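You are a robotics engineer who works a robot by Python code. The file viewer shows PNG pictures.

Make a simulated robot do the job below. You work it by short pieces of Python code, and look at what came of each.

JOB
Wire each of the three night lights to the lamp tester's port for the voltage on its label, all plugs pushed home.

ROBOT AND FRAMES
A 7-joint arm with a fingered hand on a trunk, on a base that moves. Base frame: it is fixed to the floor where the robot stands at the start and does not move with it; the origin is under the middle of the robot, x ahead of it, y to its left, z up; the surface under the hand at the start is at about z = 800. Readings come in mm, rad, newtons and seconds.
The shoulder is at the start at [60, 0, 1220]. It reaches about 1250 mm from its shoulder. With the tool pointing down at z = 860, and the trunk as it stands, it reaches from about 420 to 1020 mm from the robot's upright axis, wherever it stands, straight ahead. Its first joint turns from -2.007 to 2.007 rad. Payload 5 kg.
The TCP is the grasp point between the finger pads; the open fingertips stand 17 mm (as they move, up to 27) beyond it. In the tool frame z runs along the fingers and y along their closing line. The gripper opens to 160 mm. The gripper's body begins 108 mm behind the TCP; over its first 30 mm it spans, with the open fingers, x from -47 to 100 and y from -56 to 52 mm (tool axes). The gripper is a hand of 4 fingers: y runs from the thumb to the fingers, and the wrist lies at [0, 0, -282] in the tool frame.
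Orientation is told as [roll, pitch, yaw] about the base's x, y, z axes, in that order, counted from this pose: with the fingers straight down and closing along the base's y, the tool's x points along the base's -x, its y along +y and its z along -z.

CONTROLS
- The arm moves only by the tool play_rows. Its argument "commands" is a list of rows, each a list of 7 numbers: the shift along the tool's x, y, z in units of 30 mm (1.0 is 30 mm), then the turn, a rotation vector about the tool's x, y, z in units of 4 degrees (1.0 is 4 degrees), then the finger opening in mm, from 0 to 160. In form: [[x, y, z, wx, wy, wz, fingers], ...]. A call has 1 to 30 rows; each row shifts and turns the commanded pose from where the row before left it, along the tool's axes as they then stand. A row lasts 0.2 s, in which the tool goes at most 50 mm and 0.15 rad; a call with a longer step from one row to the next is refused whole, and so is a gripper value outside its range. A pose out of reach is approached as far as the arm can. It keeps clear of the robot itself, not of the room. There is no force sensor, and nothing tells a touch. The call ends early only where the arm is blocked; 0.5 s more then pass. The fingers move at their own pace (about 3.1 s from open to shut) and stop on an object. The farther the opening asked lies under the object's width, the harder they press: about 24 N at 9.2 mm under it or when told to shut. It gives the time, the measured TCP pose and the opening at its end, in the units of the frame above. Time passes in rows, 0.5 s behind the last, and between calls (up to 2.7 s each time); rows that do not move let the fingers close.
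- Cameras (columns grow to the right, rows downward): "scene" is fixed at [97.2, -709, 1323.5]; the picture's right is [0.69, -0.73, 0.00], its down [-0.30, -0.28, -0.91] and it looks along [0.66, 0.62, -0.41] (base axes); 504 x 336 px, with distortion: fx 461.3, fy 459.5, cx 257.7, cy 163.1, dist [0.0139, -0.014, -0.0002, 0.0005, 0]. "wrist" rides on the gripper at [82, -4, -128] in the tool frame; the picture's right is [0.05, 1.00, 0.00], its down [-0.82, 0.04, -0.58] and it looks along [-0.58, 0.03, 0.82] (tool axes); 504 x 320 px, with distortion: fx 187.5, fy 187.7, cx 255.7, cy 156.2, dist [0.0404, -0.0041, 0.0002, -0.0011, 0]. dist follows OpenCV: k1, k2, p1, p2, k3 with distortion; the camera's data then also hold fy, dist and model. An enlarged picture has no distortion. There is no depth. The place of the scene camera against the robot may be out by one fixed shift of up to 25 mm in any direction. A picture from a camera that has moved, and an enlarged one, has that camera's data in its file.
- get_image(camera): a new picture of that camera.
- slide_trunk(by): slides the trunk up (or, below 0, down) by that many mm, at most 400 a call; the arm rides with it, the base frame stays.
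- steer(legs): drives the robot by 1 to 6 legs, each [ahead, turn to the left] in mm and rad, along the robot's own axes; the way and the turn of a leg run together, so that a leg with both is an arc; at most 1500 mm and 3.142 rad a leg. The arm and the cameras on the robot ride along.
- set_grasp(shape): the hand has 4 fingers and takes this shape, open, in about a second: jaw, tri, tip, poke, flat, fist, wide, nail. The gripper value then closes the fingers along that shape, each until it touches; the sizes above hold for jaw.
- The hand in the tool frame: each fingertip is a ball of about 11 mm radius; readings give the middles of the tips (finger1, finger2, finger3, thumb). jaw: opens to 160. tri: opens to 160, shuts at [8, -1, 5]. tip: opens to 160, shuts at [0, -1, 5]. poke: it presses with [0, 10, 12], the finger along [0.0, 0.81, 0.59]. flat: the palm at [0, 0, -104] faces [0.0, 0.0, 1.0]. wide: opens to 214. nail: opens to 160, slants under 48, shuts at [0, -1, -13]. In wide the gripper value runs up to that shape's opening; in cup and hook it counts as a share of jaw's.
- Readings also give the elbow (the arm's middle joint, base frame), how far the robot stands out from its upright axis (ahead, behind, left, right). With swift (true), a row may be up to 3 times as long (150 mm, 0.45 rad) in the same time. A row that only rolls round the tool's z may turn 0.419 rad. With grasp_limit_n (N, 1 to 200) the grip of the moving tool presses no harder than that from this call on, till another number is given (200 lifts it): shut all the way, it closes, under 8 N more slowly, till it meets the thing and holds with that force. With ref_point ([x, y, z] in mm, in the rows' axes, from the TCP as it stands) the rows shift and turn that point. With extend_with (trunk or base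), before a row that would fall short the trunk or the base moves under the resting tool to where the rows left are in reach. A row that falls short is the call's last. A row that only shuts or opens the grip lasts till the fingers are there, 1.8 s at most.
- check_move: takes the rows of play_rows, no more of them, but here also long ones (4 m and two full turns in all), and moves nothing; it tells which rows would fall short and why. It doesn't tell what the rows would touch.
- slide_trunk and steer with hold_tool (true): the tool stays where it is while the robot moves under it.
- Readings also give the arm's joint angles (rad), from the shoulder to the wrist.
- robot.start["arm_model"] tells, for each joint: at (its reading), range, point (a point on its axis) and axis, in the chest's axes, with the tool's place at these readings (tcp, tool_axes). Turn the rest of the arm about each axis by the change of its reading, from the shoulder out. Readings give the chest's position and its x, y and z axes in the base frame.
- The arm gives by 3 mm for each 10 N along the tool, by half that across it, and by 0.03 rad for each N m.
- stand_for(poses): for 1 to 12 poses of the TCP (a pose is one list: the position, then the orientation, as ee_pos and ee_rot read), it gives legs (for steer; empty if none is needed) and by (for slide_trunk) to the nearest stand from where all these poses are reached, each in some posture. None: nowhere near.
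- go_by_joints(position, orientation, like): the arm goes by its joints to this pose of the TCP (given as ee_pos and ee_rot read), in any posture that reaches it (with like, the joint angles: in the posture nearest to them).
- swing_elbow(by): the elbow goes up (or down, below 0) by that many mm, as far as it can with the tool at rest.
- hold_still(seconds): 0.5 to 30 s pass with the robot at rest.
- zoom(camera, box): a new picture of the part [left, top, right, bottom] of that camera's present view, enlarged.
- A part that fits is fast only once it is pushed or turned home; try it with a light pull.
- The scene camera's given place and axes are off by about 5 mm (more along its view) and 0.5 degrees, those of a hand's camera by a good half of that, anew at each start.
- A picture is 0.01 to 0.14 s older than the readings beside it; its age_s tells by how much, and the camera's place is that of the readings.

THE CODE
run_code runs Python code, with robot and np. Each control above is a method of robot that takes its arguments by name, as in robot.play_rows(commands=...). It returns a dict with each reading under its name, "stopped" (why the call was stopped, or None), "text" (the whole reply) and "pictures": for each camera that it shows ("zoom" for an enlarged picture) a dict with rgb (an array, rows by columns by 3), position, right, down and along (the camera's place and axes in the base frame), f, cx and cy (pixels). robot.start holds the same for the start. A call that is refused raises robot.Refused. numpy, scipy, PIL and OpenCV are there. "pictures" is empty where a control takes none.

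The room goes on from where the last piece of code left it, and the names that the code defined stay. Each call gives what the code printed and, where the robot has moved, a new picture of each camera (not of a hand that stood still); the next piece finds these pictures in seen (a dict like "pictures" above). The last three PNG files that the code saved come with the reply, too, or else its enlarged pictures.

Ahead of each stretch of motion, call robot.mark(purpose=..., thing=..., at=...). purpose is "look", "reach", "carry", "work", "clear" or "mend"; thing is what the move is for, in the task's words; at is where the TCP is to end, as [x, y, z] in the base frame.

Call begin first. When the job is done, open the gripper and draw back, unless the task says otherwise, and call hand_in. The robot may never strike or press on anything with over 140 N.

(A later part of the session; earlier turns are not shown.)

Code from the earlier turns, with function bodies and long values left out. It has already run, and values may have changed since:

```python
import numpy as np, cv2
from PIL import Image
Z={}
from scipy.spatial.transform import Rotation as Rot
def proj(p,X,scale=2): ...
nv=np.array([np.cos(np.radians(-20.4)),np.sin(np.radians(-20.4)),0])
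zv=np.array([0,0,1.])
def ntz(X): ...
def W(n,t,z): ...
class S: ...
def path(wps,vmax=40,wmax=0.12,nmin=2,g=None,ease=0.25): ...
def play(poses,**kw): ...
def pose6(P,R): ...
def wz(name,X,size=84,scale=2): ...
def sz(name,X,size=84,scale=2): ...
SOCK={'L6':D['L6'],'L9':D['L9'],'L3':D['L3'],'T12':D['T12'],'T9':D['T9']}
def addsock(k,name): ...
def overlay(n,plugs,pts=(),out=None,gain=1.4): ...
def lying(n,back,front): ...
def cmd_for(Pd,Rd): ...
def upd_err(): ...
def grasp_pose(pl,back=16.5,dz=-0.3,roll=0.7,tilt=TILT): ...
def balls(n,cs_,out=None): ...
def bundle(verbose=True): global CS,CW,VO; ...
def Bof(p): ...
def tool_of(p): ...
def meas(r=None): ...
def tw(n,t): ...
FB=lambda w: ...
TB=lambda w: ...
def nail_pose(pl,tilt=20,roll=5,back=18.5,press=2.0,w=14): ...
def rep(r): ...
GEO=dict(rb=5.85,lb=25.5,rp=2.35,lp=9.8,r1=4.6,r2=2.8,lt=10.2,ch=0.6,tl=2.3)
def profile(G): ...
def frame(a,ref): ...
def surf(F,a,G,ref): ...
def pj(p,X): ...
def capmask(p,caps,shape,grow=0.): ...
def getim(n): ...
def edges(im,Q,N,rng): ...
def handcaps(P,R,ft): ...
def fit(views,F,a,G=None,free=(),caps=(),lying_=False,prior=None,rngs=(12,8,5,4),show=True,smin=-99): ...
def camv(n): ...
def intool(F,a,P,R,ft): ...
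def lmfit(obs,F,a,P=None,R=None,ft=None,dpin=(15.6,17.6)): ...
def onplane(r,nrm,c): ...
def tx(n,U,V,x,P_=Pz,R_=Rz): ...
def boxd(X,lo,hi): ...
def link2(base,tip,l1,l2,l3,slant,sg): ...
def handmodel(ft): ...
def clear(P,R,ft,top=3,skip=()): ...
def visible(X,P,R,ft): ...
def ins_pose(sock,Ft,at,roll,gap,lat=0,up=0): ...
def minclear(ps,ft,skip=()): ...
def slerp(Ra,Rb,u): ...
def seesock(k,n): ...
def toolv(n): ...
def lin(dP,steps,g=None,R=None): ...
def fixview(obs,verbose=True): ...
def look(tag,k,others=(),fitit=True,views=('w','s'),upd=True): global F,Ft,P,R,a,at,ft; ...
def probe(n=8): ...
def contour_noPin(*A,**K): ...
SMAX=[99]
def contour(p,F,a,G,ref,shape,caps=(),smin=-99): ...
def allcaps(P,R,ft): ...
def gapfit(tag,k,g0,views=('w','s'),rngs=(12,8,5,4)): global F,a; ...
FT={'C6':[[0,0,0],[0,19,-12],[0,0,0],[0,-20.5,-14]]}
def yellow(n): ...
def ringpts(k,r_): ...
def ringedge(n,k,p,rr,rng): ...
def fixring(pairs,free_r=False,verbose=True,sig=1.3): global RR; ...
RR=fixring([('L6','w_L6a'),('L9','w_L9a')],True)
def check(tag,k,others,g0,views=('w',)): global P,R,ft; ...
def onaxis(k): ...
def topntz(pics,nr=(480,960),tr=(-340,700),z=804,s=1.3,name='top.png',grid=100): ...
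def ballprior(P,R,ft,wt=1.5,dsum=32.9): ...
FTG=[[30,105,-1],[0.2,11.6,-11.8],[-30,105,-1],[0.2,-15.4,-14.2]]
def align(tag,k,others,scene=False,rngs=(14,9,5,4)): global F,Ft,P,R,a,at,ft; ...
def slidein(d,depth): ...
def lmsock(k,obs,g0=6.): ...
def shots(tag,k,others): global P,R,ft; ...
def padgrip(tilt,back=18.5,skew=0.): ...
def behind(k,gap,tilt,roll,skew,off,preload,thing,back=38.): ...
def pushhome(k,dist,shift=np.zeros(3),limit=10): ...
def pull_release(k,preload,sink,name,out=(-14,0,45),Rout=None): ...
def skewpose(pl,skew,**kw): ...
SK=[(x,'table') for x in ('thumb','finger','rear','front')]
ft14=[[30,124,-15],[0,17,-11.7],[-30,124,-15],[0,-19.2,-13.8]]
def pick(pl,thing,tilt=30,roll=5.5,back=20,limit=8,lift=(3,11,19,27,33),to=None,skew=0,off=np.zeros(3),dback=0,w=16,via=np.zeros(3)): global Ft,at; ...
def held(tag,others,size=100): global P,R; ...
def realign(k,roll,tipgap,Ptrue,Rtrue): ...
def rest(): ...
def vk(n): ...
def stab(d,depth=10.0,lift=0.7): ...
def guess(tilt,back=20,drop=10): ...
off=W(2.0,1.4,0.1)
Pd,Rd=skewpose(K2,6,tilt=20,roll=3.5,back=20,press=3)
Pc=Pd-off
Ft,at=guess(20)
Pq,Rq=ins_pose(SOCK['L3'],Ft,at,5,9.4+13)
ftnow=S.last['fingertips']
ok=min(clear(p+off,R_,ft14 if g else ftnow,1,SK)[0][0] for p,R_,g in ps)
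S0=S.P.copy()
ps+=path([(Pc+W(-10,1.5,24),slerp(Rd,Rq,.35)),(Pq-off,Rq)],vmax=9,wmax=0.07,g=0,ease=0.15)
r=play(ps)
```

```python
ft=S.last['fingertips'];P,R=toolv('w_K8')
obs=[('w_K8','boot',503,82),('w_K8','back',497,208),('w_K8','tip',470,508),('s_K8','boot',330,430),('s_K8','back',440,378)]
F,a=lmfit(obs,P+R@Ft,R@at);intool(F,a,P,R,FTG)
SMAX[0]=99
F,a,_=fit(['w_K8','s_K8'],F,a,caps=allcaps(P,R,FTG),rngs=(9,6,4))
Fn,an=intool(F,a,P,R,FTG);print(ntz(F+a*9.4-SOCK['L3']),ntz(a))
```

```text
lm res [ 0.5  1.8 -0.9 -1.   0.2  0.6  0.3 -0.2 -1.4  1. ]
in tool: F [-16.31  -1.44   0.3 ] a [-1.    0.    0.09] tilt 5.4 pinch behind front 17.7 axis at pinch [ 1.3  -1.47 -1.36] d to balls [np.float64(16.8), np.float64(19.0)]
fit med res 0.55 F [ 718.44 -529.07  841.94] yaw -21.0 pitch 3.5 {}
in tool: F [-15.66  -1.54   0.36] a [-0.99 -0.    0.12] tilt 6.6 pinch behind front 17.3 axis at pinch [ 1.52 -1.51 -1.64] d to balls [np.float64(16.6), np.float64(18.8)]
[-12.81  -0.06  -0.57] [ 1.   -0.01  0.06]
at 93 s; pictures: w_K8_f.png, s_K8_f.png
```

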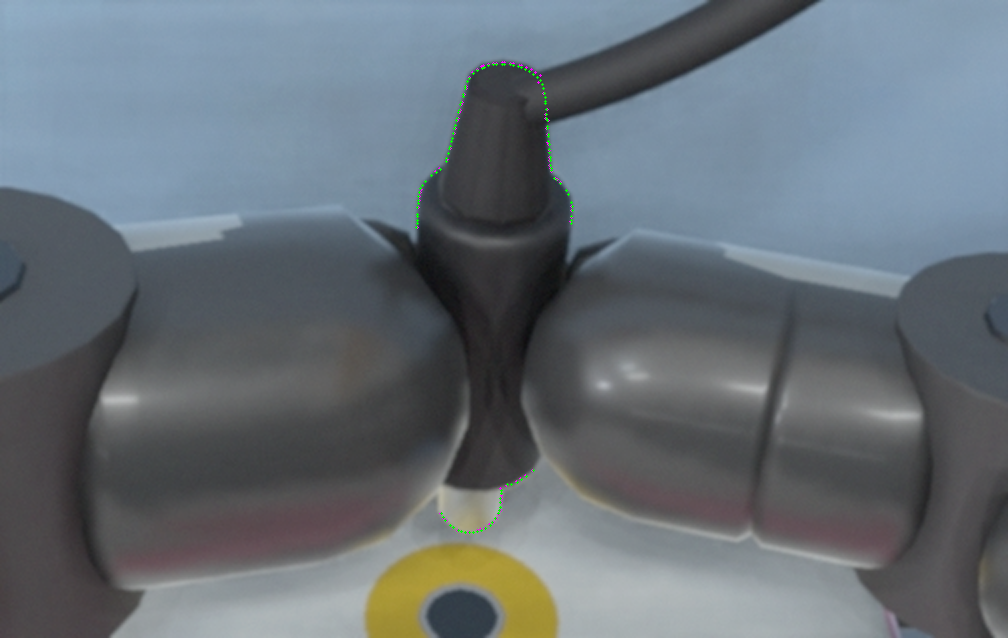

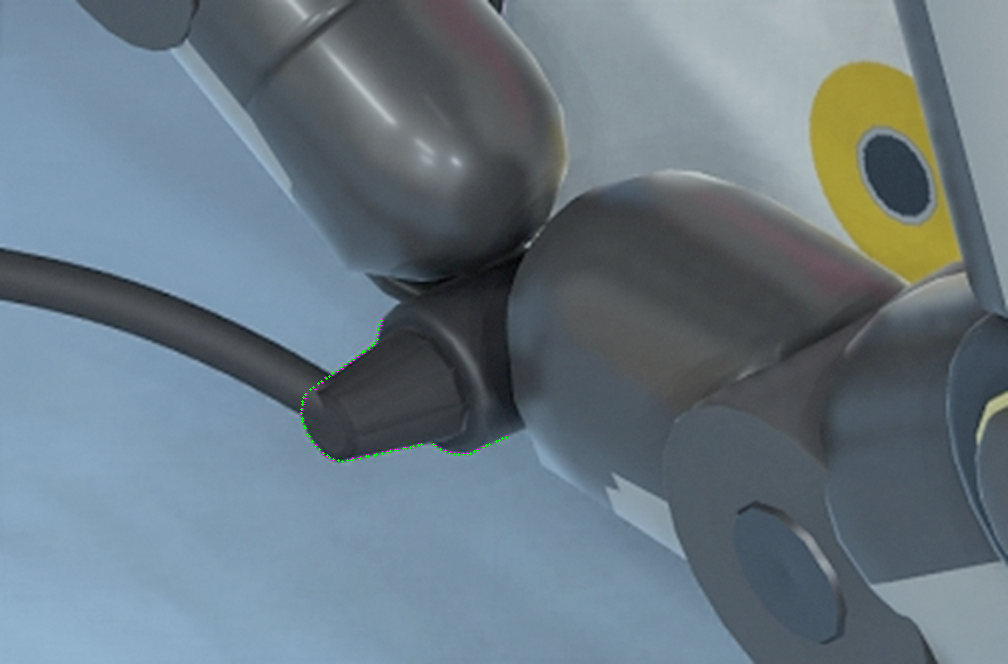

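```python
print(list(Z.keys()))
print({k:v for k,v in FT.items()})
print(S.last['text'])
```

```text
['s_white', 's_black', 's_red', 'w_red', 'w_black', 'w_tester', 'w_pink', 'w_blue', 'w_white', 's_tester', 's_blue', 's_pink', 's_hand', 's_thumb', 's_fing', 's_corner', 's_lamps', 's_hand2', 'w_B1', 's_B1', 'w_T3a', 'w_T5a', 'w_T6a', 'w_T9a', 'w_tips', 'w_B2', 's_B2', 's_B2z', 'w_T6b', 's_B2spare', 'w_B3', 's_B3', 'w_T3c', 'w_T6c', 'w_T9c', 'w_N1', 's_N1', 'w_B4', 'w_B5', 's_B5', 'w_B6', 'w_B7', 's_B7', 's_star', 'w_star', 's_handnow', 'w_C1', 's_C1', 'w_L6a', 'w_L9a', 'w_C2', 's_C2', 'w_C2z', 'w_L9b', 'w_C3L9', 'w_C3', 's_C3', 'w_C3z', 'w_C4L9', 'w_C4', 's_C4', 's_C4b', 'w_C5L9', 'w_C5', 's_C5', 'w_C6L9', 'w_C6', 's_C6', 'w_C7L9', 'w_C7', 's_C7', 'w_C7z', 'w_C8L9', 'w_C8', 's_C8', 'w_C9L9', 'w_C9', 's_C9', 'w_C9k', 'w_C10L9', 's_C10', 'w_C10', 'w_C11L9', 's_C11', 'w_C11', 'w_blk2', 's_mid', 's_A0', 'w_A1', 'w_A1T6', 'w_A1T3', 'w_A1T9', 'w_A2', 's_A2', 'w_A2T6', 'w_A3T6', 'w_A3T9', 'w_A3T5', 'w_A3T3', 'w_A3T12', 's_A3', 'w_A3', 'w_A3z', 'w_A4T9', 'w_A4T3', 's_A4', 'w_A4', 'w_A4z', 'w_A5T9', 'w_A5T3', 'w_A5T5', 'w_A5', 'w_A5z', 'w_A6T9', 'w_A6T3', 'w_A6T5', 's_A6', 'w_A6', 'w_A7T9', 'w_A7T3', 'w_A7', 'w_A7z', 's_A7', 'w_A8T9', 'w_A8T3', 'w_A8', 'w_A8z', 's_A8', 'w_A9T9', 'w_A9T3', 's_A9', 'w_A9', 's_K0', 'w_K1', 'w_K1L6', 'w_K1T12', 'w_K2L6', 'w_K2T12', 'w_K2', 's_K2', 'w_K3L3', 'w_K3L9', 'w_K3', 's_K3', 'w_K4L3', 'w_K4L9', 'w_K4', 's_K4', 'w_K5', 's_K5', 'w_K6L9', 'w_K6', 'w_K6z', 's_K6', 'w_K7', 's_K7', 'w_K8L3', 'w_K8L9', 'w_K8', 's_K8']
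{'C6': [[0, 0, 0], [0, 19, -12], [0, 0, 0], [0, -20.5, -14]], 'C8': [[0, 0, 0], [0, 13, -12], [0, 0, 0], [0, -15.5, -14]]}
time_s: 92.6
ee_pos: [704.1, -524.0, 839.1]
ee_rot: [0.09, -0.176, -0.375]
gripper_width: 3.3
shape: nail
fingertips: [[30.5, 94.7, 4.4], [-0.3, 11.6, -11.0], [-29.9, 95.1, 4.8], [0.4, -15.2, -14.1]]
joint angles: [1.054, 1.127, 0.543, 1.374, -0.555, 0.653, -1.599]
elbow: [309.6, -395.4, 1400.5]
joints allow a turn about the tool's z of: [5.585, -1.745]
trunk travel left (down, up): [-576.0, 414.0]
robot x, y, heading: [-2.2, 0.6, -0.0]
stands out: [781.0, 310.0, 350.0, 608.0]
chest position: [0.4, 0.1, 1221.1]
chest axes: [[1.0, 0.0, 0.0], [0.0, 1.0, 0.0002], [0.0, -0.0002, 1.0]]
at 93 s; pictures: none, as the robot has not moved
```

```python
def sheet(names,out,cols=3,gain=1.8):
    ims=[]
    for n in names:
        im=np.clip(255*(Z[n]['rgb']/255.)**0.7*gain**.7,0,255).astype(np.uint8);im=cv2.resize(im,(504,330));im=np.ascontiguousarray(im)
        cv2.putText(im,n,(5,20),cv2.FONT_HERSHEY_SIMPLEX,.7,(255,0,0),2);ims.append(im)
    while len(ims)%cols: ims.append(np.zeros_like(ims[0]))
    Image.fromarray(np.vstack([np.hstack(ims[i:i+cols]) for i in range(0,len(ims),cols)])).save(out)
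sheet(['w_C1','w_C2','w_C3','w_C4','w_A2','w_A3','w_K3','w_K4','w_K8'],'sh1.png')
sheet(['s_C1','s_C2','s_C3','s_C4','s_A2','s_A3','s_K3','s_K4','s_K8'],'sh2.png')
sheet(['w_K5','s_K5','w_K6','s_K6','w_A4','s_A4'],'sh3.png',cols=2)
```

```text
at 93 s; pictures: sh1.png, sh2.png, sh3.png
```

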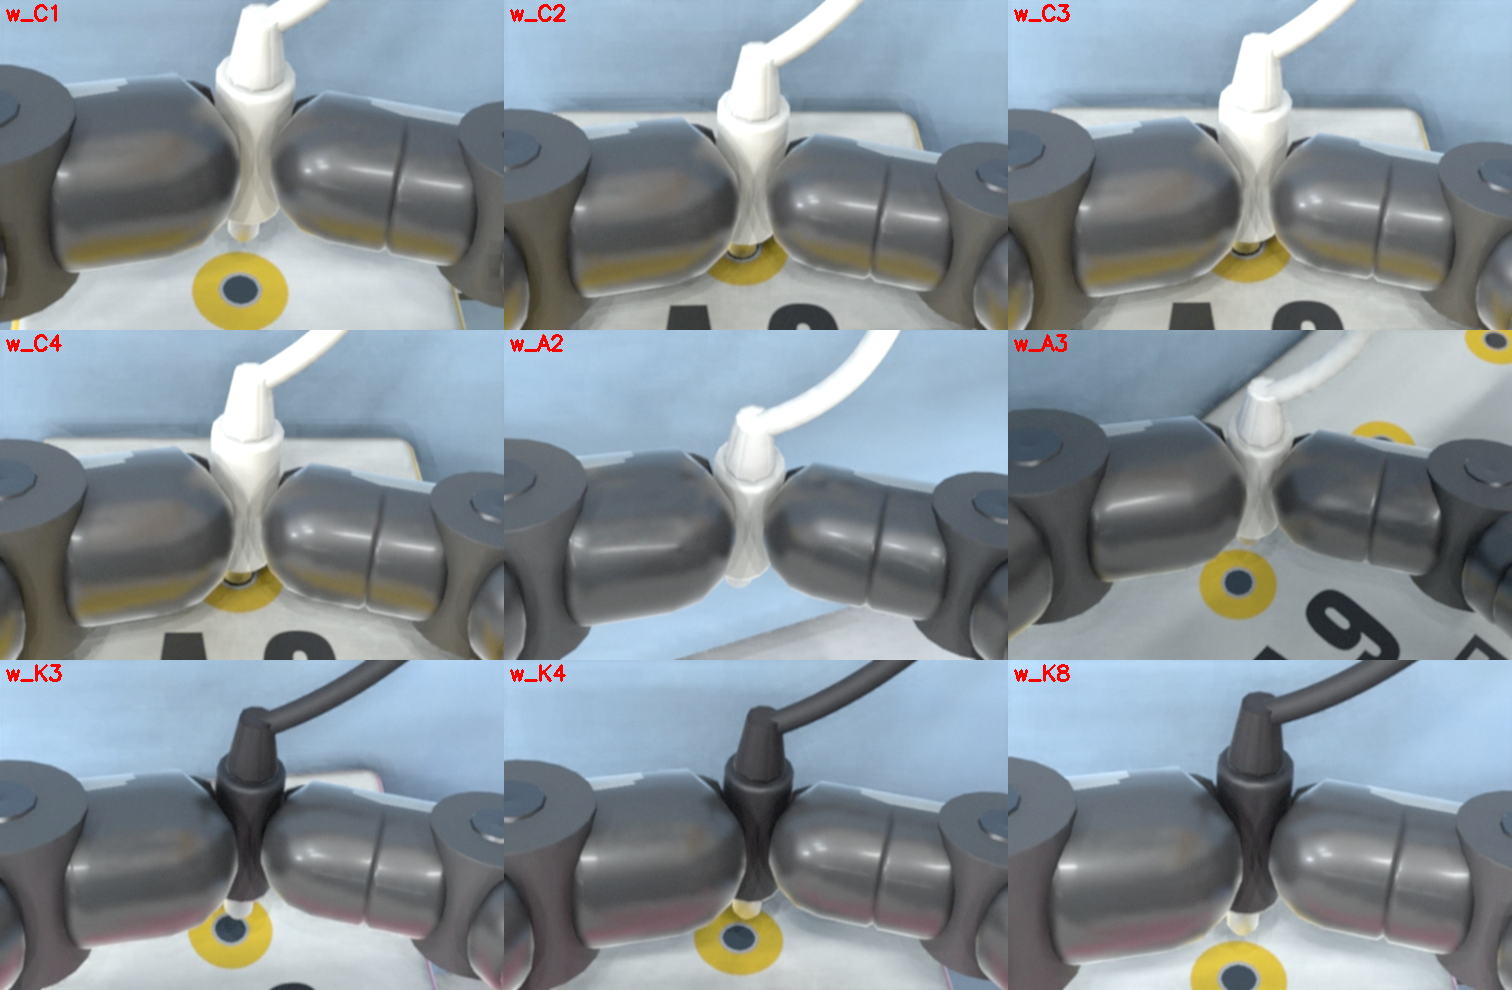

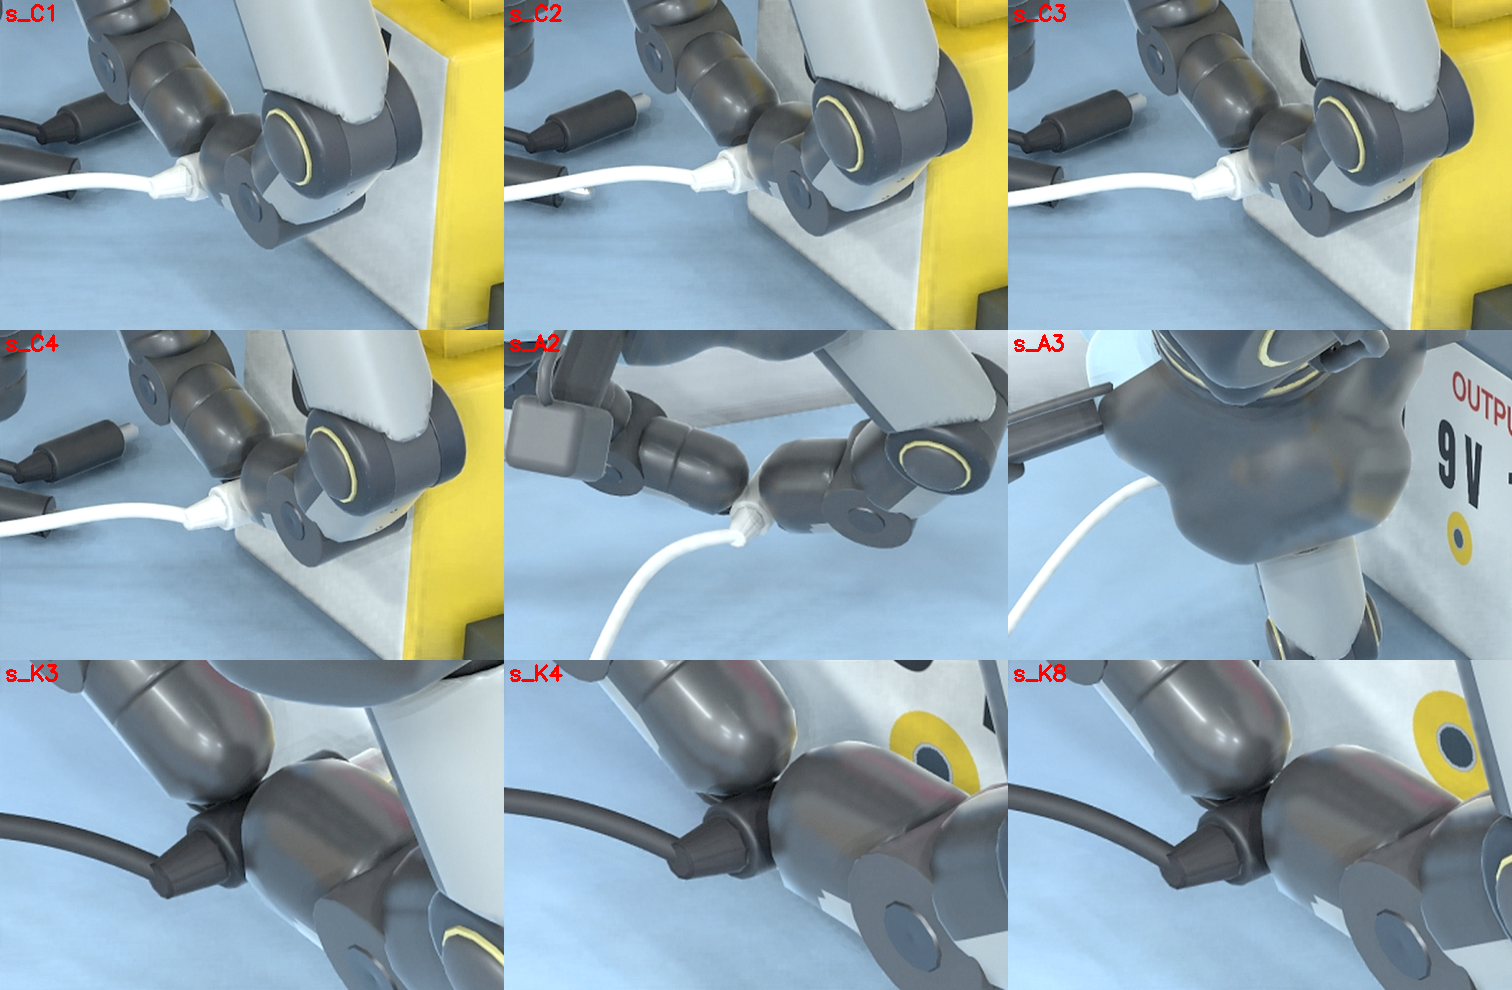

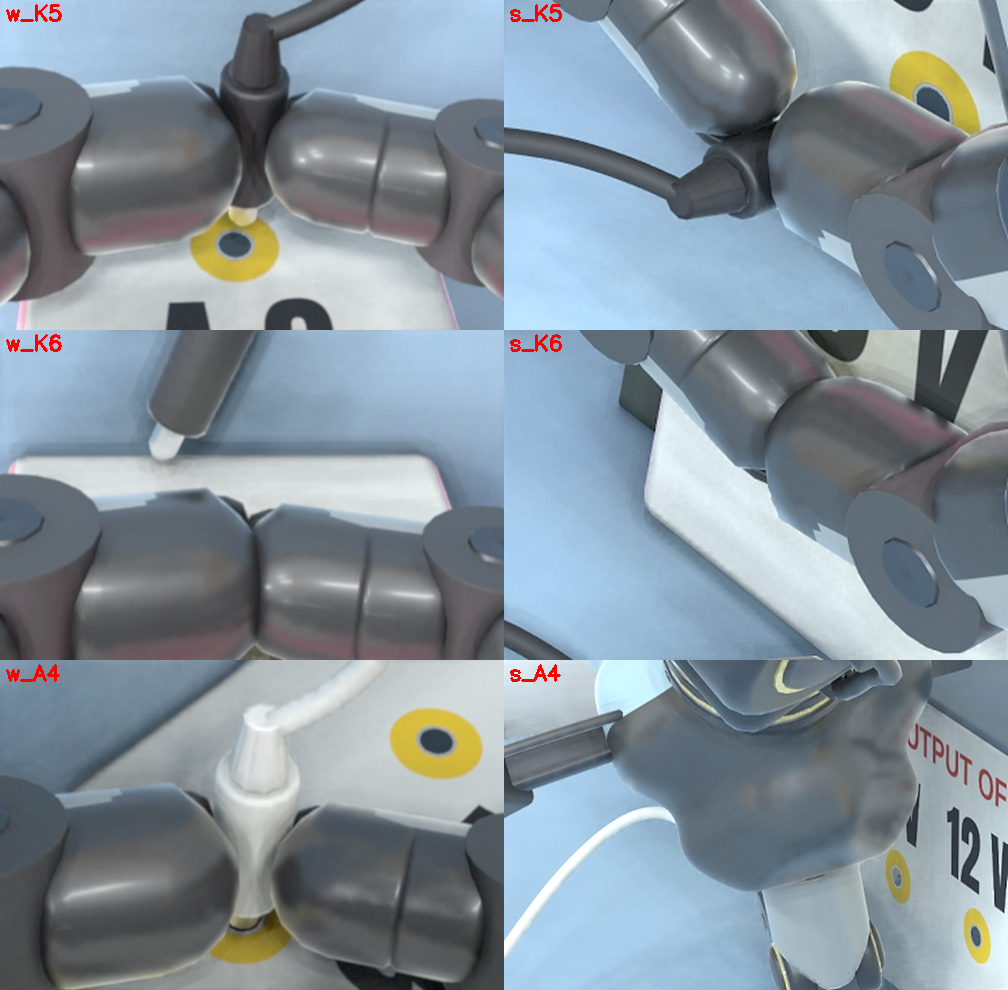

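```python
import io,contextlib
def refit(tag,inits,G=None,views='ws'):
    P,R=toolv('w_'+tag);out=[]
    for tilt,back,z0 in inits:
        th=np.radians(tilt);at_=np.array([-np.cos(th),0,np.sin(th)]);Ft_=np.array([0,-1.5,z0])+at_*back
        buf=io.StringIO()
        with contextlib.redirect_stdout(buf):
            F,a,_=fit([v+'_'+tag for v in views],P+R@Ft_,R@at_,G=G,caps=allcaps(P,R,FTG),rngs=(16,10,6,4),show=False)
        med=float(buf.getvalue().split()[3]);Ft_=R.T@(F-P);at_=R.T@a;s=-Ft_[0]/at_[0]
        out.append((med,np.degrees(np.arcsin(at_[2])).round(1),(-s).round(1),(Ft_+at_*s).round(2)))
    print(tag,*sorted(out,key=lambda o:o[0])[:3],sep='\n   ')
GW=dict(GEO,rb=5.98,r1=4.5,r2=2.9);SMAX[0]=99
print(GEO)
ini=[(t_,b,z) for t_,z in ((8,-1.5),(14,-2),(20,-2.8)) for b in (17,19,21)]
for tag,G in (('C1',GW),('C2',GW),('C3',GW),('C4',GW),('A2',GW),('K2',None),('K3',None),('K4',None),('K5',None),('K8',None)): refit(tag,ini,G)
sheet(['w_K2','s_K2','w_B7','s_B7'],'sh3.png',cols=2)
```

```text
{'rb': 5.87, 'lb': 26.0, 'rp': 2.65, 'lp': 9.4, 'r1': 4.4, 'r2': 2.75, 'lt': 10.2, 'ch': 0.6, 'tl': 2.6}
C1
   (0.47, np.float64(10.0), np.float64(15.5), array([ 0.  , -1.  , -2.55]))
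   (0.65, np.float64(9.3), np.float64(15.1), array([ 0.  , -1.01, -2.73]))
   (0.83, np.float64(17.9), np.float64(19.8), array([ 0.  , -1.68, -2.63]))
C2
   (0.61, np.float64(22.6), np.float64(20.5), array([ 0.  , -1.72, -2.15]))
   (0.68, np.float64(10.7), np.float64(19.2), array([ 0.  , -2.27, -3.82]))
   (0.68, np.float64(15.9), np.float64(16.5), array([-0.  , -1.57, -1.48]))
C3
   (0.52, np.float64(21.4), np.float64(15.0), array([ 0.  , -1.62, -4.74]))
   (0.61, np.float64(14.5), np.float64(16.8), array([ 0.  , -1.22,  0.49]))
   (0.64, np.float64(13.1), np.float64(21.1), array([ 0.  , -2.2 , -2.64]))
C4
   (0.5, np.float64(21.8), np.float64(14.8), array([ 0.  , -1.65, -5.04]))
   (0.53, np.float64(24.2), np.float64(17.3), array([ 0.  , -1.82, -4.54]))
   (0.65, np.float64(15.0), np.float64(17.1), array([ 0.  , -1.23,  0.53]))
A2
   (0.38, np.float64(9.3), np.float64(16.7), array([ 0.  , -2.08, -6.84]))
   (0.39, np.float64(20.0), np.float64(16.0), array([ 0.  , -1.91, -3.73]))
   (0.41, np.float64(15.0), np.float64(16.3), array([-0.  , -2.28, -5.13]))
K2
   (0.35, np.float64(10.5), np.float64(19.9), array([ 0.  , -1.31, -0.46]))
   (0.42, np.float64(3.7), np.float64(20.1), array([ 0.  , -1.38, -1.95]))
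   (0.55, np.float64(20.3), np.float64(16.5), array([ 0.  , -1.25, -2.58]))
K3
   (0.41, np.float64(8.7), np.float64(16.5), array([ 0.  , -0.92, -0.76]))
   (0.47, np.float64(8.7), np.float64(16.5), array([ 0.  , -0.92, -0.75]))
   (0.81, np.float64(16.9), np.float64(19.9), array([ 0. , -1.1, -0.7]))
K4
   (0.54, np.float64(8.9), np.float64(17.1), array([ 0.  , -1.01, -0.04]))
   (0.54, np.float64(6.6), np.float64(17.3), array([ 0.  , -1.31, -0.53]))
   (0.66, np.float64(19.4), np.float64(20.6), array([ 0.  , -1.73, -2.66]))
K5
   (0.52, np.float64(8.9), np.float64(17.1), array([ 0.  , -1.01, -0.03]))
   (0.53, np.float64(19.7), np.float64(20.7), array([ 0.  , -1.73, -2.78]))
   (0.54, np.float64(10.0), np.float64(17.7), array([ 0.  , -1.02,  0.13]))
K8
   (0.52, np.float64(6.7), np.float64(15.7), array([ 0.  , -1.51, -1.47]))
   (0.54, np.float64(13.6), np.float64(19.1), array([ 0.  , -1.81, -3.52]))
   (0.72, np.float64(17.6), np.float64(22.2), array([ 0.  , -1.29, -1.25]))
at 93 s; pictures: sh3.png
```

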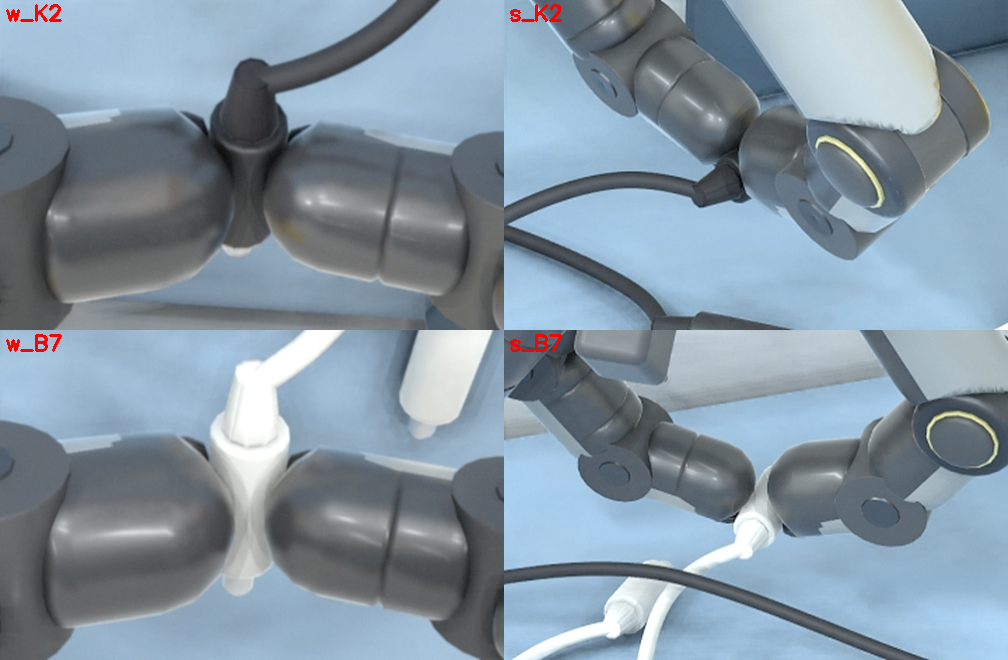

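```python
P,R=toolv('w_K8');Ft,at=Fn,an
Pq,Rq=realign('L3',5,5.5,P,R)
print(ntz(Pq),ntz(S.P),np.degrees(Rot.from_matrix(Rq@S.R.T).magnitude()))
for dep in (0,9,12): print(dep,clear(Pq+(P-S.P)+nv*dep,(R@S.R.T)@Rq,S.last['fingertips'],4))
robot.mark(purpose='carry',thing='black plug to the 3 V lamp socket',at=[float(v) for v in Pq])
r=play(path([(Pq,Rq)],vmax=3.5,wmax=0.03,g=0));rest()
def look2(tag,k,scene=True):
    global P,R,F,a,Fn,an
    P,R=meas()
    wz('w_'+tag+k,SOCK[k]);wz('w_'+tag,P+R@np.array([-3,0,-5]),size=100)
    if scene: sz('s_'+tag,P,size=50)
    fixring([(k,'w_'+tag+k)]);P,R=toolv('w_'+tag)
    F,a,_=fit(['w_'+tag]+(['s_'+tag] if scene else []),P+R@Ft,R@at,caps=allcaps(P,R,FTG),rngs=(14,9,6,4))
    Fn,an=intool(F,a,P,R,FTG);print('tip rel socket',ntz(F+a*9.4-SOCK[k]),'axis',np.round(ntz(a),3))
look2('K9','L3')
```

```text
[ 845.91 -245.33  842.22] [ 838.75 -245.14  840.15] 3.508426594947494
0 [(12.4, 'palm', 'L3top'), (14.3, 'front', 'L3fig'), (16.0, 'front', 'L3top'), (16.9, 'thumb', 'L3')]
9 [(3.4, 'palm', 'L3top'), (5.4, 'front', 'L3fig'), (7.3, 'front', 'L3top'), (7.9, 'thumb', 'L3')]
12 [(0.4, 'palm', 'L3top'), (2.4, 'front', 'L3fig'), (4.4, 'front', 'L3top'), (4.9, 'thumb', 'L3')]
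t 93.6 pos [ 708.68 -524.93  842.26] err [ 1.34 -0.12  0.05] (tool [-1.3   0.34  0.13] ) roterr [ 0.13 -0.03  0.3 ] w 2.5
 tips tool [ -0.3  11.6 -11. ] [ -0.7 -14.7 -14.2] world [ 711.42 -514.65  854.2 ] [ 702.39 -539.54  855.11] spare [ 29.8 106.7  -2.2] [-30.3 106.6  -2.1] z 850.4 857.1
 q [1.03, 1.155, 0.546, 1.29, -0.543, 0.764, -1.623] elbow [321.3, -390.6, 1384.5]
ring pts [('L3', 78)] r 8.93 shift [ 0.68  0.51 -0.08] true-cmd [1.6  0.99 0.51]
fit med res 0.51 F [ 723.94 -531.28  843.2 ] yaw -20.0 pitch 0.0 {}
in tool: F [-16.18  -1.33   1.24] a [-0.99  0.    0.11] tilt 6.5 pinch behind front 17.9 axis at pinch [ 1.58 -1.34 -0.77] d to balls [np.float64(17.1), np.float64(19.5)]
tip rel socket [-6.86 -0.06  0.13] axis [1.   0.01 0.  ]
at 94 s; pictures: scene, wrist, s_K9.png, w_K9_f.png, s_K9_f.png
```

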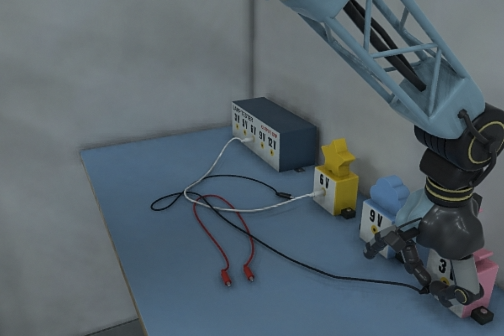

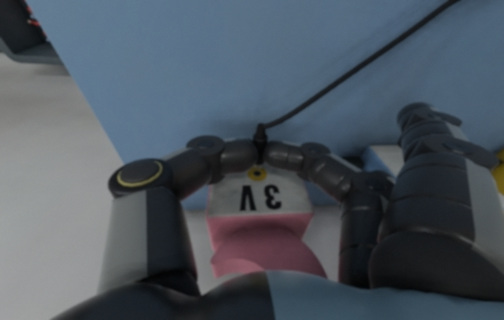

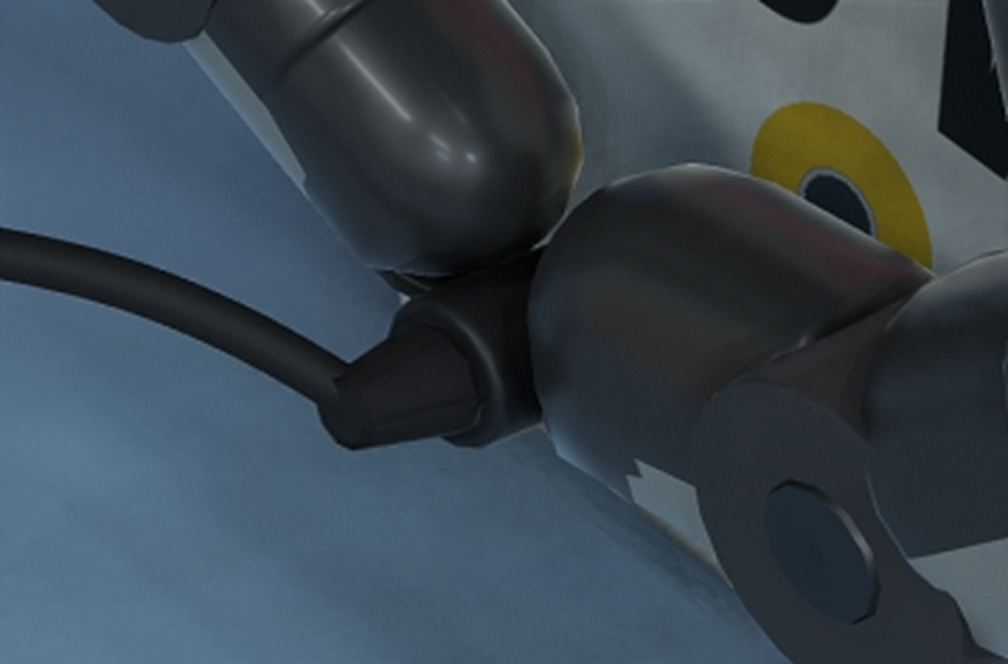

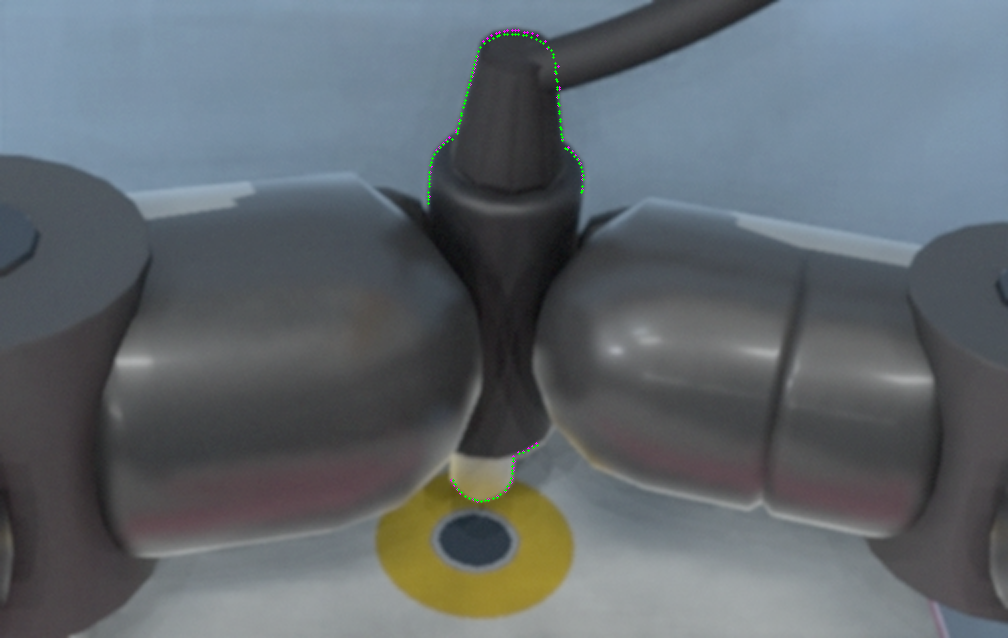

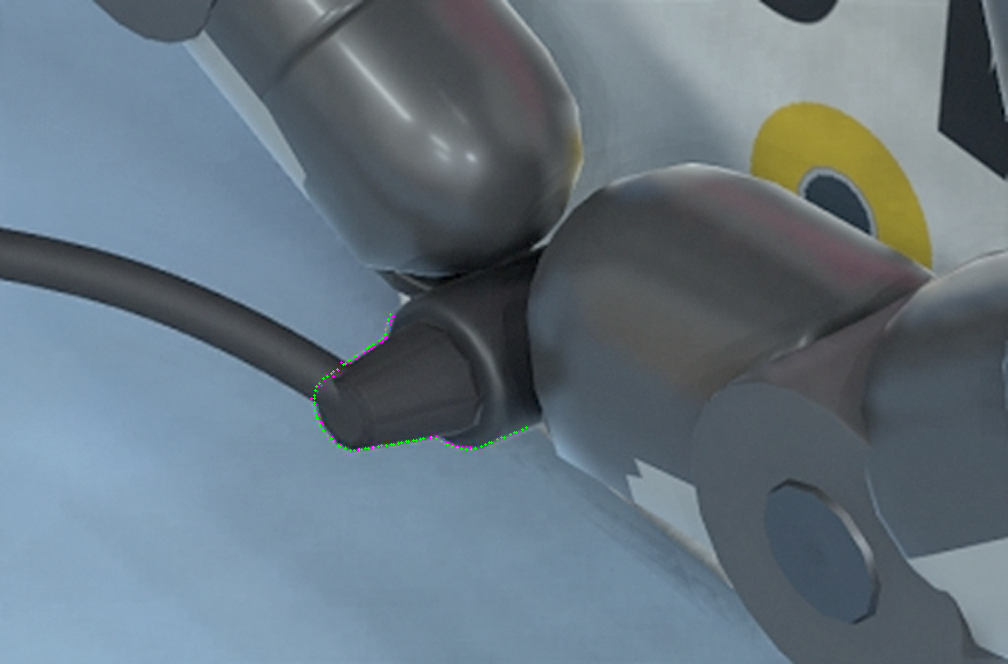

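```python
def crop(n,X,half=14,N=500,gain=2.5):
    p=camv(n);c=proj(p,X);d=np.linalg.norm(X-p['position']);s=2*p['f']/d*half
    im=getim(n) if False else cv2.resize(Z[n]['rgb'],None,fx=2,fy=2,interpolation=cv2.INTER_CUBIC)
    M=np.array([[N/2/s,0,N/2-c[0]*N/2/s],[0,N/2/s,N/2-c[1]*N/2/s]]);im=cv2.warpAffine(im,M,(N,N),flags=cv2.INTER_CUBIC)
    im=np.ascontiguousarray(np.clip(255*(im/255.*gain)**0.7,0,255).astype(np.uint8));cv2.putText(im,n,(5,20),cv2.FONT_HERSHEY_SIMPLEX,.7,(255,0,0),2);return im
rows=[]
for v in 'sw':
    ims=[]
    for tag in ('C4','K5','K9'):
        P_,R_=toolv('w_'+tag);ims.append(crop(v+'_'+tag,P_+R_@np.array([5,-1.5,-3]),half=20,gain=1.3 if tag[0]=='C' else 2.8))
    rows.append(np.hstack(ims))
Image.fromarray(np.vstack(rows)).save('cmp.png')
for tag,ini_ in (('K3',[(9,16.5,-.8)]),('K4',[(9,17,-.1)]),('K5',[(9,17,-.1)]),('K8',[(6.6,16,-1.2)]),('K9',[(6.6,16,-1.2)])): refit(tag,ini_,None,'w')
refit('C1',[(10,15.5,-2.5)],GW,'w')
```

```text
K3
   (0.34, np.float64(7.4), np.float64(17.3), array([ 0.  , -0.81,  0.75]))
K4
   (0.42, np.float64(7.4), np.float64(17.2), array([ 0.  , -0.92,  0.85]))
K5
   (0.38, np.float64(7.3), np.float64(17.3), array([ 0.  , -0.91,  0.91]))
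K8
   (0.44, np.float64(4.9), np.float64(16.8), array([ 0.  , -1.39,  0.44]))
K9
   (0.46, np.float64(4.7), np.float64(16.7), array([ 0.  , -1.25,  0.63]))
C1
   (0.54, np.float64(8.7), np.float64(15.4), array([ 0.  , -0.98, -2.15]))
at 94 s; pictures: cmp.png
```

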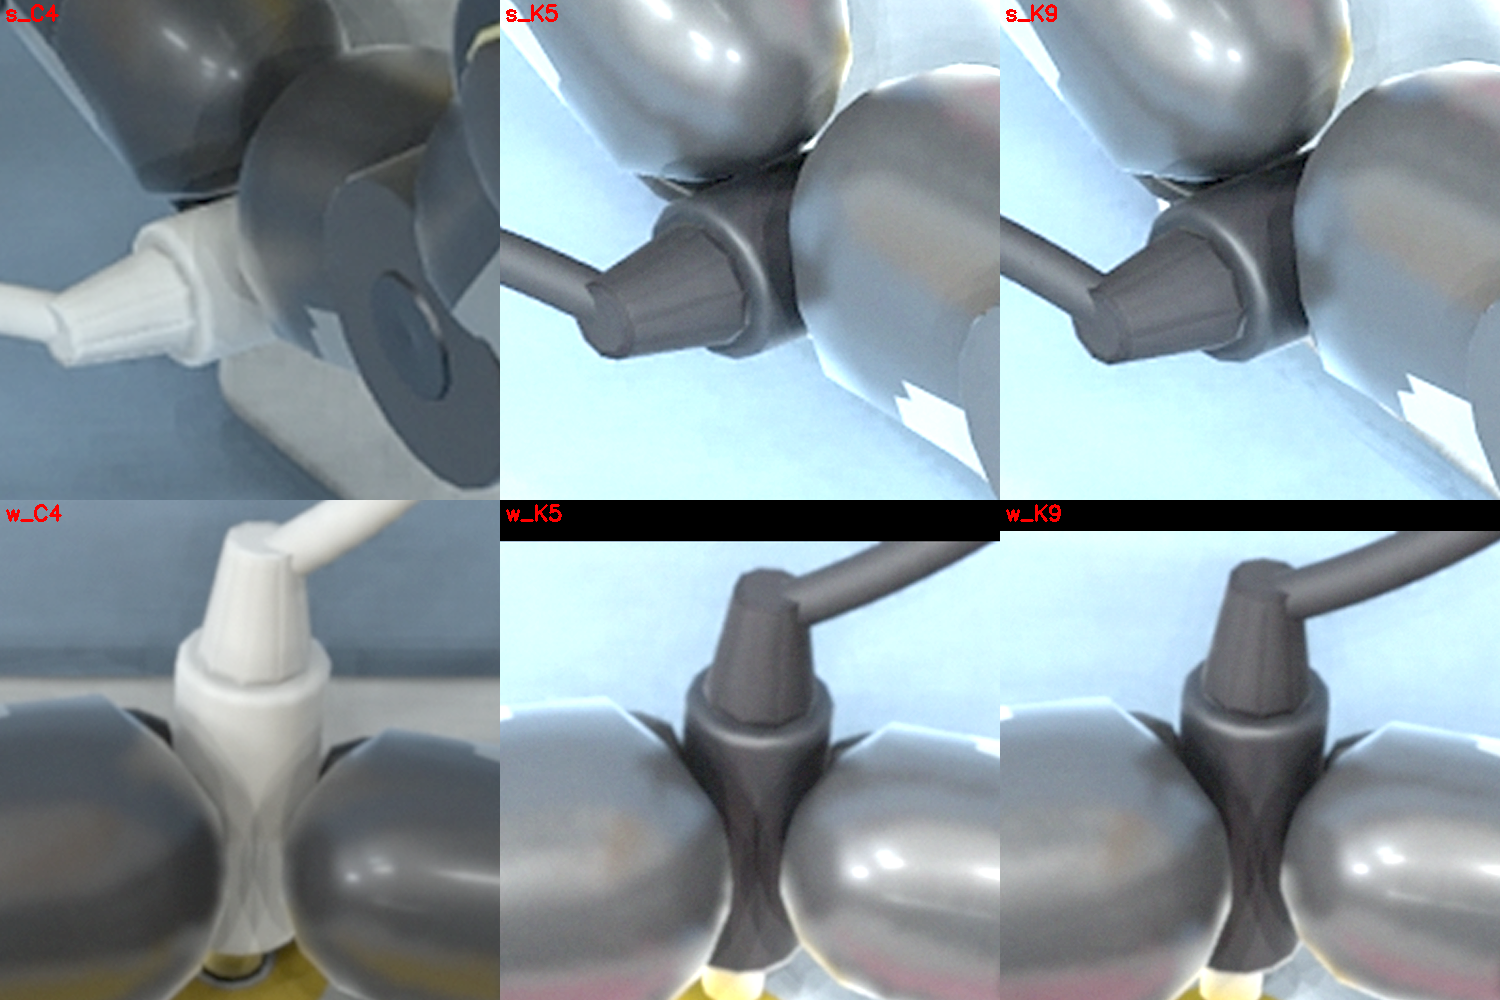

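```python
Ft,at=Fn,an
robot.mark(purpose='work',thing='black plug into the 3 V lamp socket',at=[float(v) for v in S.P+nv*11.4])
P_=S.P.copy()
ps=[(P_+W(n_,0,z_),S.R,0) for n_,z_ in ((2,-.1),(4.7,-.2),(7,-.2),(9,-.2),(10.4,-.2),(11.4,-.2),(11.4,-.2))]
r=play(ps,grasp_limit_n=24);rest()
shots('K10','L3',[]);sz('s_K10',P,size=50)
def cmpv(tags,out='cmp.png',views='sw',gain=2.8,half=24):
    rows=[]
    for v in views:
        ims=[]
        for tag in tags:
            P_,R_=toolv('w_'+tag);ims.append(crop(v+'_'+tag,P_+R_@np.array([0,-1.5,-3]),half=half,gain=gain,N=600))
        rows.append(np.hstack(ims))
    Image.fromarray(np.vstack(rows)).save(out)
cmpv(['K9','K10'])
```

```text
t 95.2 pos [ 717.89 -527.68  842.37] err [-0.13  1.09  0.36] (tool [ 0.46  1.01 -0.33] ) roterr [-0.04 -0.12  0.36] w 1.7
 tips tool [  0.4  11.6 -10. ] [ -0.7 -14.7 -14.2] world [ 720.09 -517.08  853.21] [ 711.59 -542.27  855.25] spare [30.3 95.7  4.5] [-29.9  94.9   3.9] z 842.6 850.1
 q [1.018, 1.169, 0.548, 1.251, -0.539, 0.784, -1.63] elbow [328.4, -393.8, 1380.0]
ring pts [('L3', 36)] r 8.93 shift [-0.13  1.03  0.88] true-cmd [0.87 0.9  0.4 ]
at 95 s; pictures: scene, wrist, w_K10z.png, s_K10.png, cmp.png
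```

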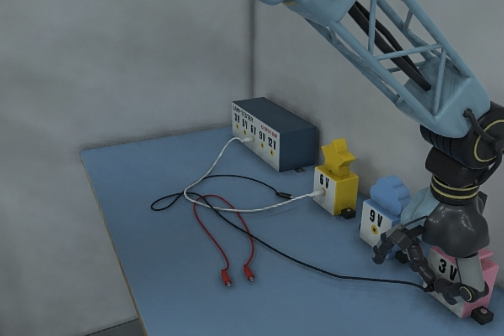

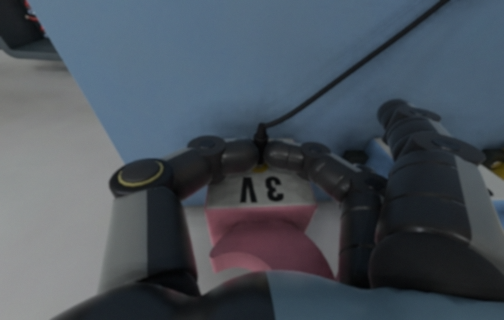

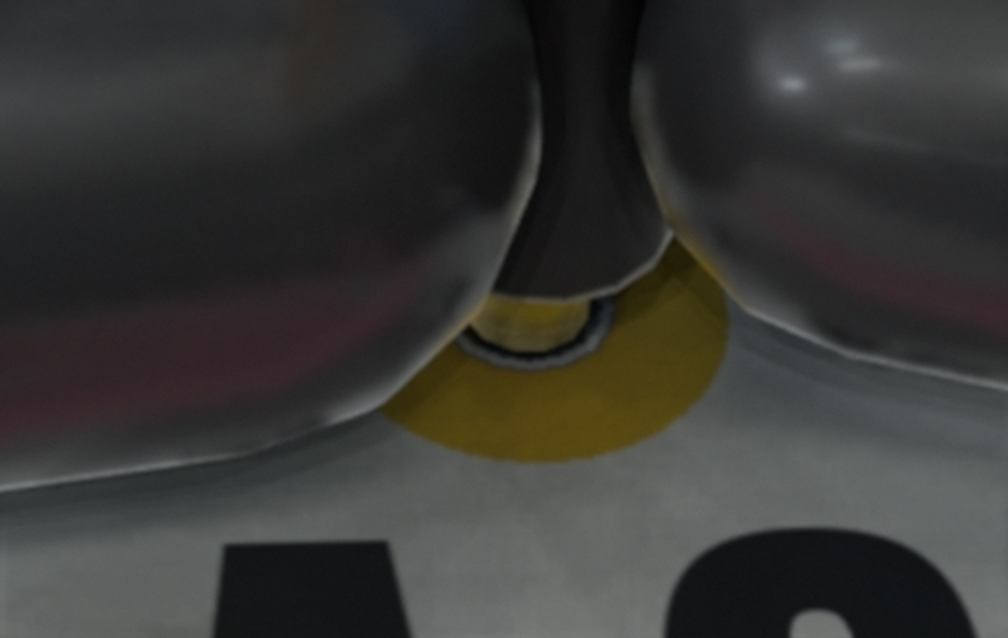

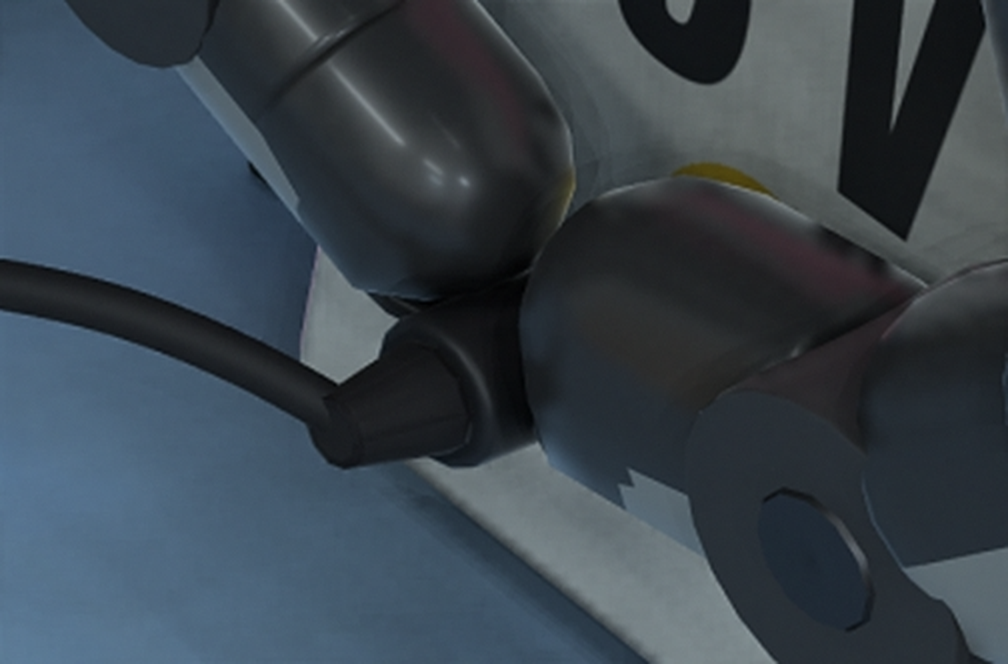

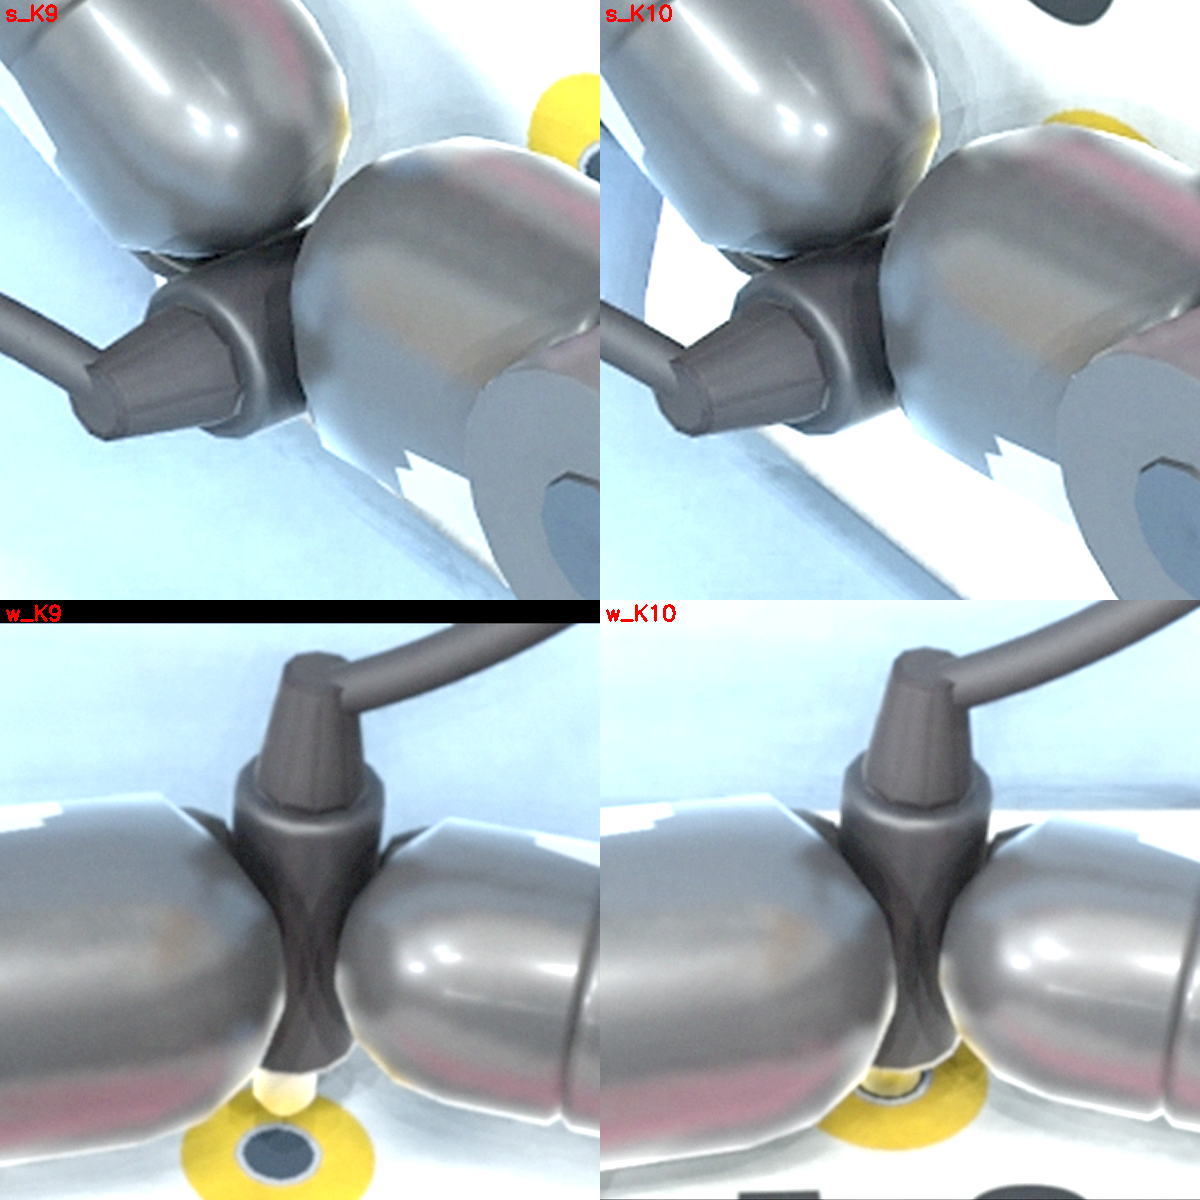

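```python
def rimgap(n,k,V):
    p=camv(n);best=[]
    for g in np.arange(-1,10,.05):
        F2=SOCK[k]-nv*g;d=p['position']-F2;up=d-nv*(d@nv);up/=np.linalg.norm(up)
        q=max((proj(p,F2+nv*s_+up*r_) for s_,r_ in ((0,5.4),(-.6,5.95))),key=lambda q:q[1]);best.append((abs(q[1]-V),g))
    return round(min(best)[1],2)
print('gap before',rimgap('w_K10z','L3',298),'ring edge',proj(camv('w_K10z'),SOCK['L3']+zv*RR))
P_=S.P.copy()
r=play([(P_+nv*n_,S.R,0) for n_ in (1.3,2.5,2.5)]);rest()
shots('K11','L3',[]);sz('s_K11',P,size=50);cmpv(['K10','K11'])
Image.open('w_K11z.png').save('z.png')
```

```text
gap before 6.2 ring edge [542.72 461.6 ]
t 95.9 pos [ 719.14 -529.17  843.83] err [-1.23  0.48  1.81] (tool [ 1.12  0.19 -1.93] ) roterr [0.17 0.11 0.41] w 1.6
 tips tool [  0.4  11.6 -10. ] [ -0.7 -14.7 -14.2] world [ 721.37 -518.6   854.7 ] [ 712.9  -543.8   856.68] spare [30.3 95.7  4.5] [-29.9  94.9   3.9] z 844.4 851.6
 q [1.016, 1.173, 0.548, 1.244, -0.539, 0.791, -1.63] elbow [329.5, -389.2, 1381.8]
ring pts [('L3', 33)] r 8.93 shift [ 0.66 -0.05  0.22] true-cmd [-1.25  0.71  1.67]
at 96 s; pictures: scene, wrist, s_K11.png, cmp.png, z.png
```

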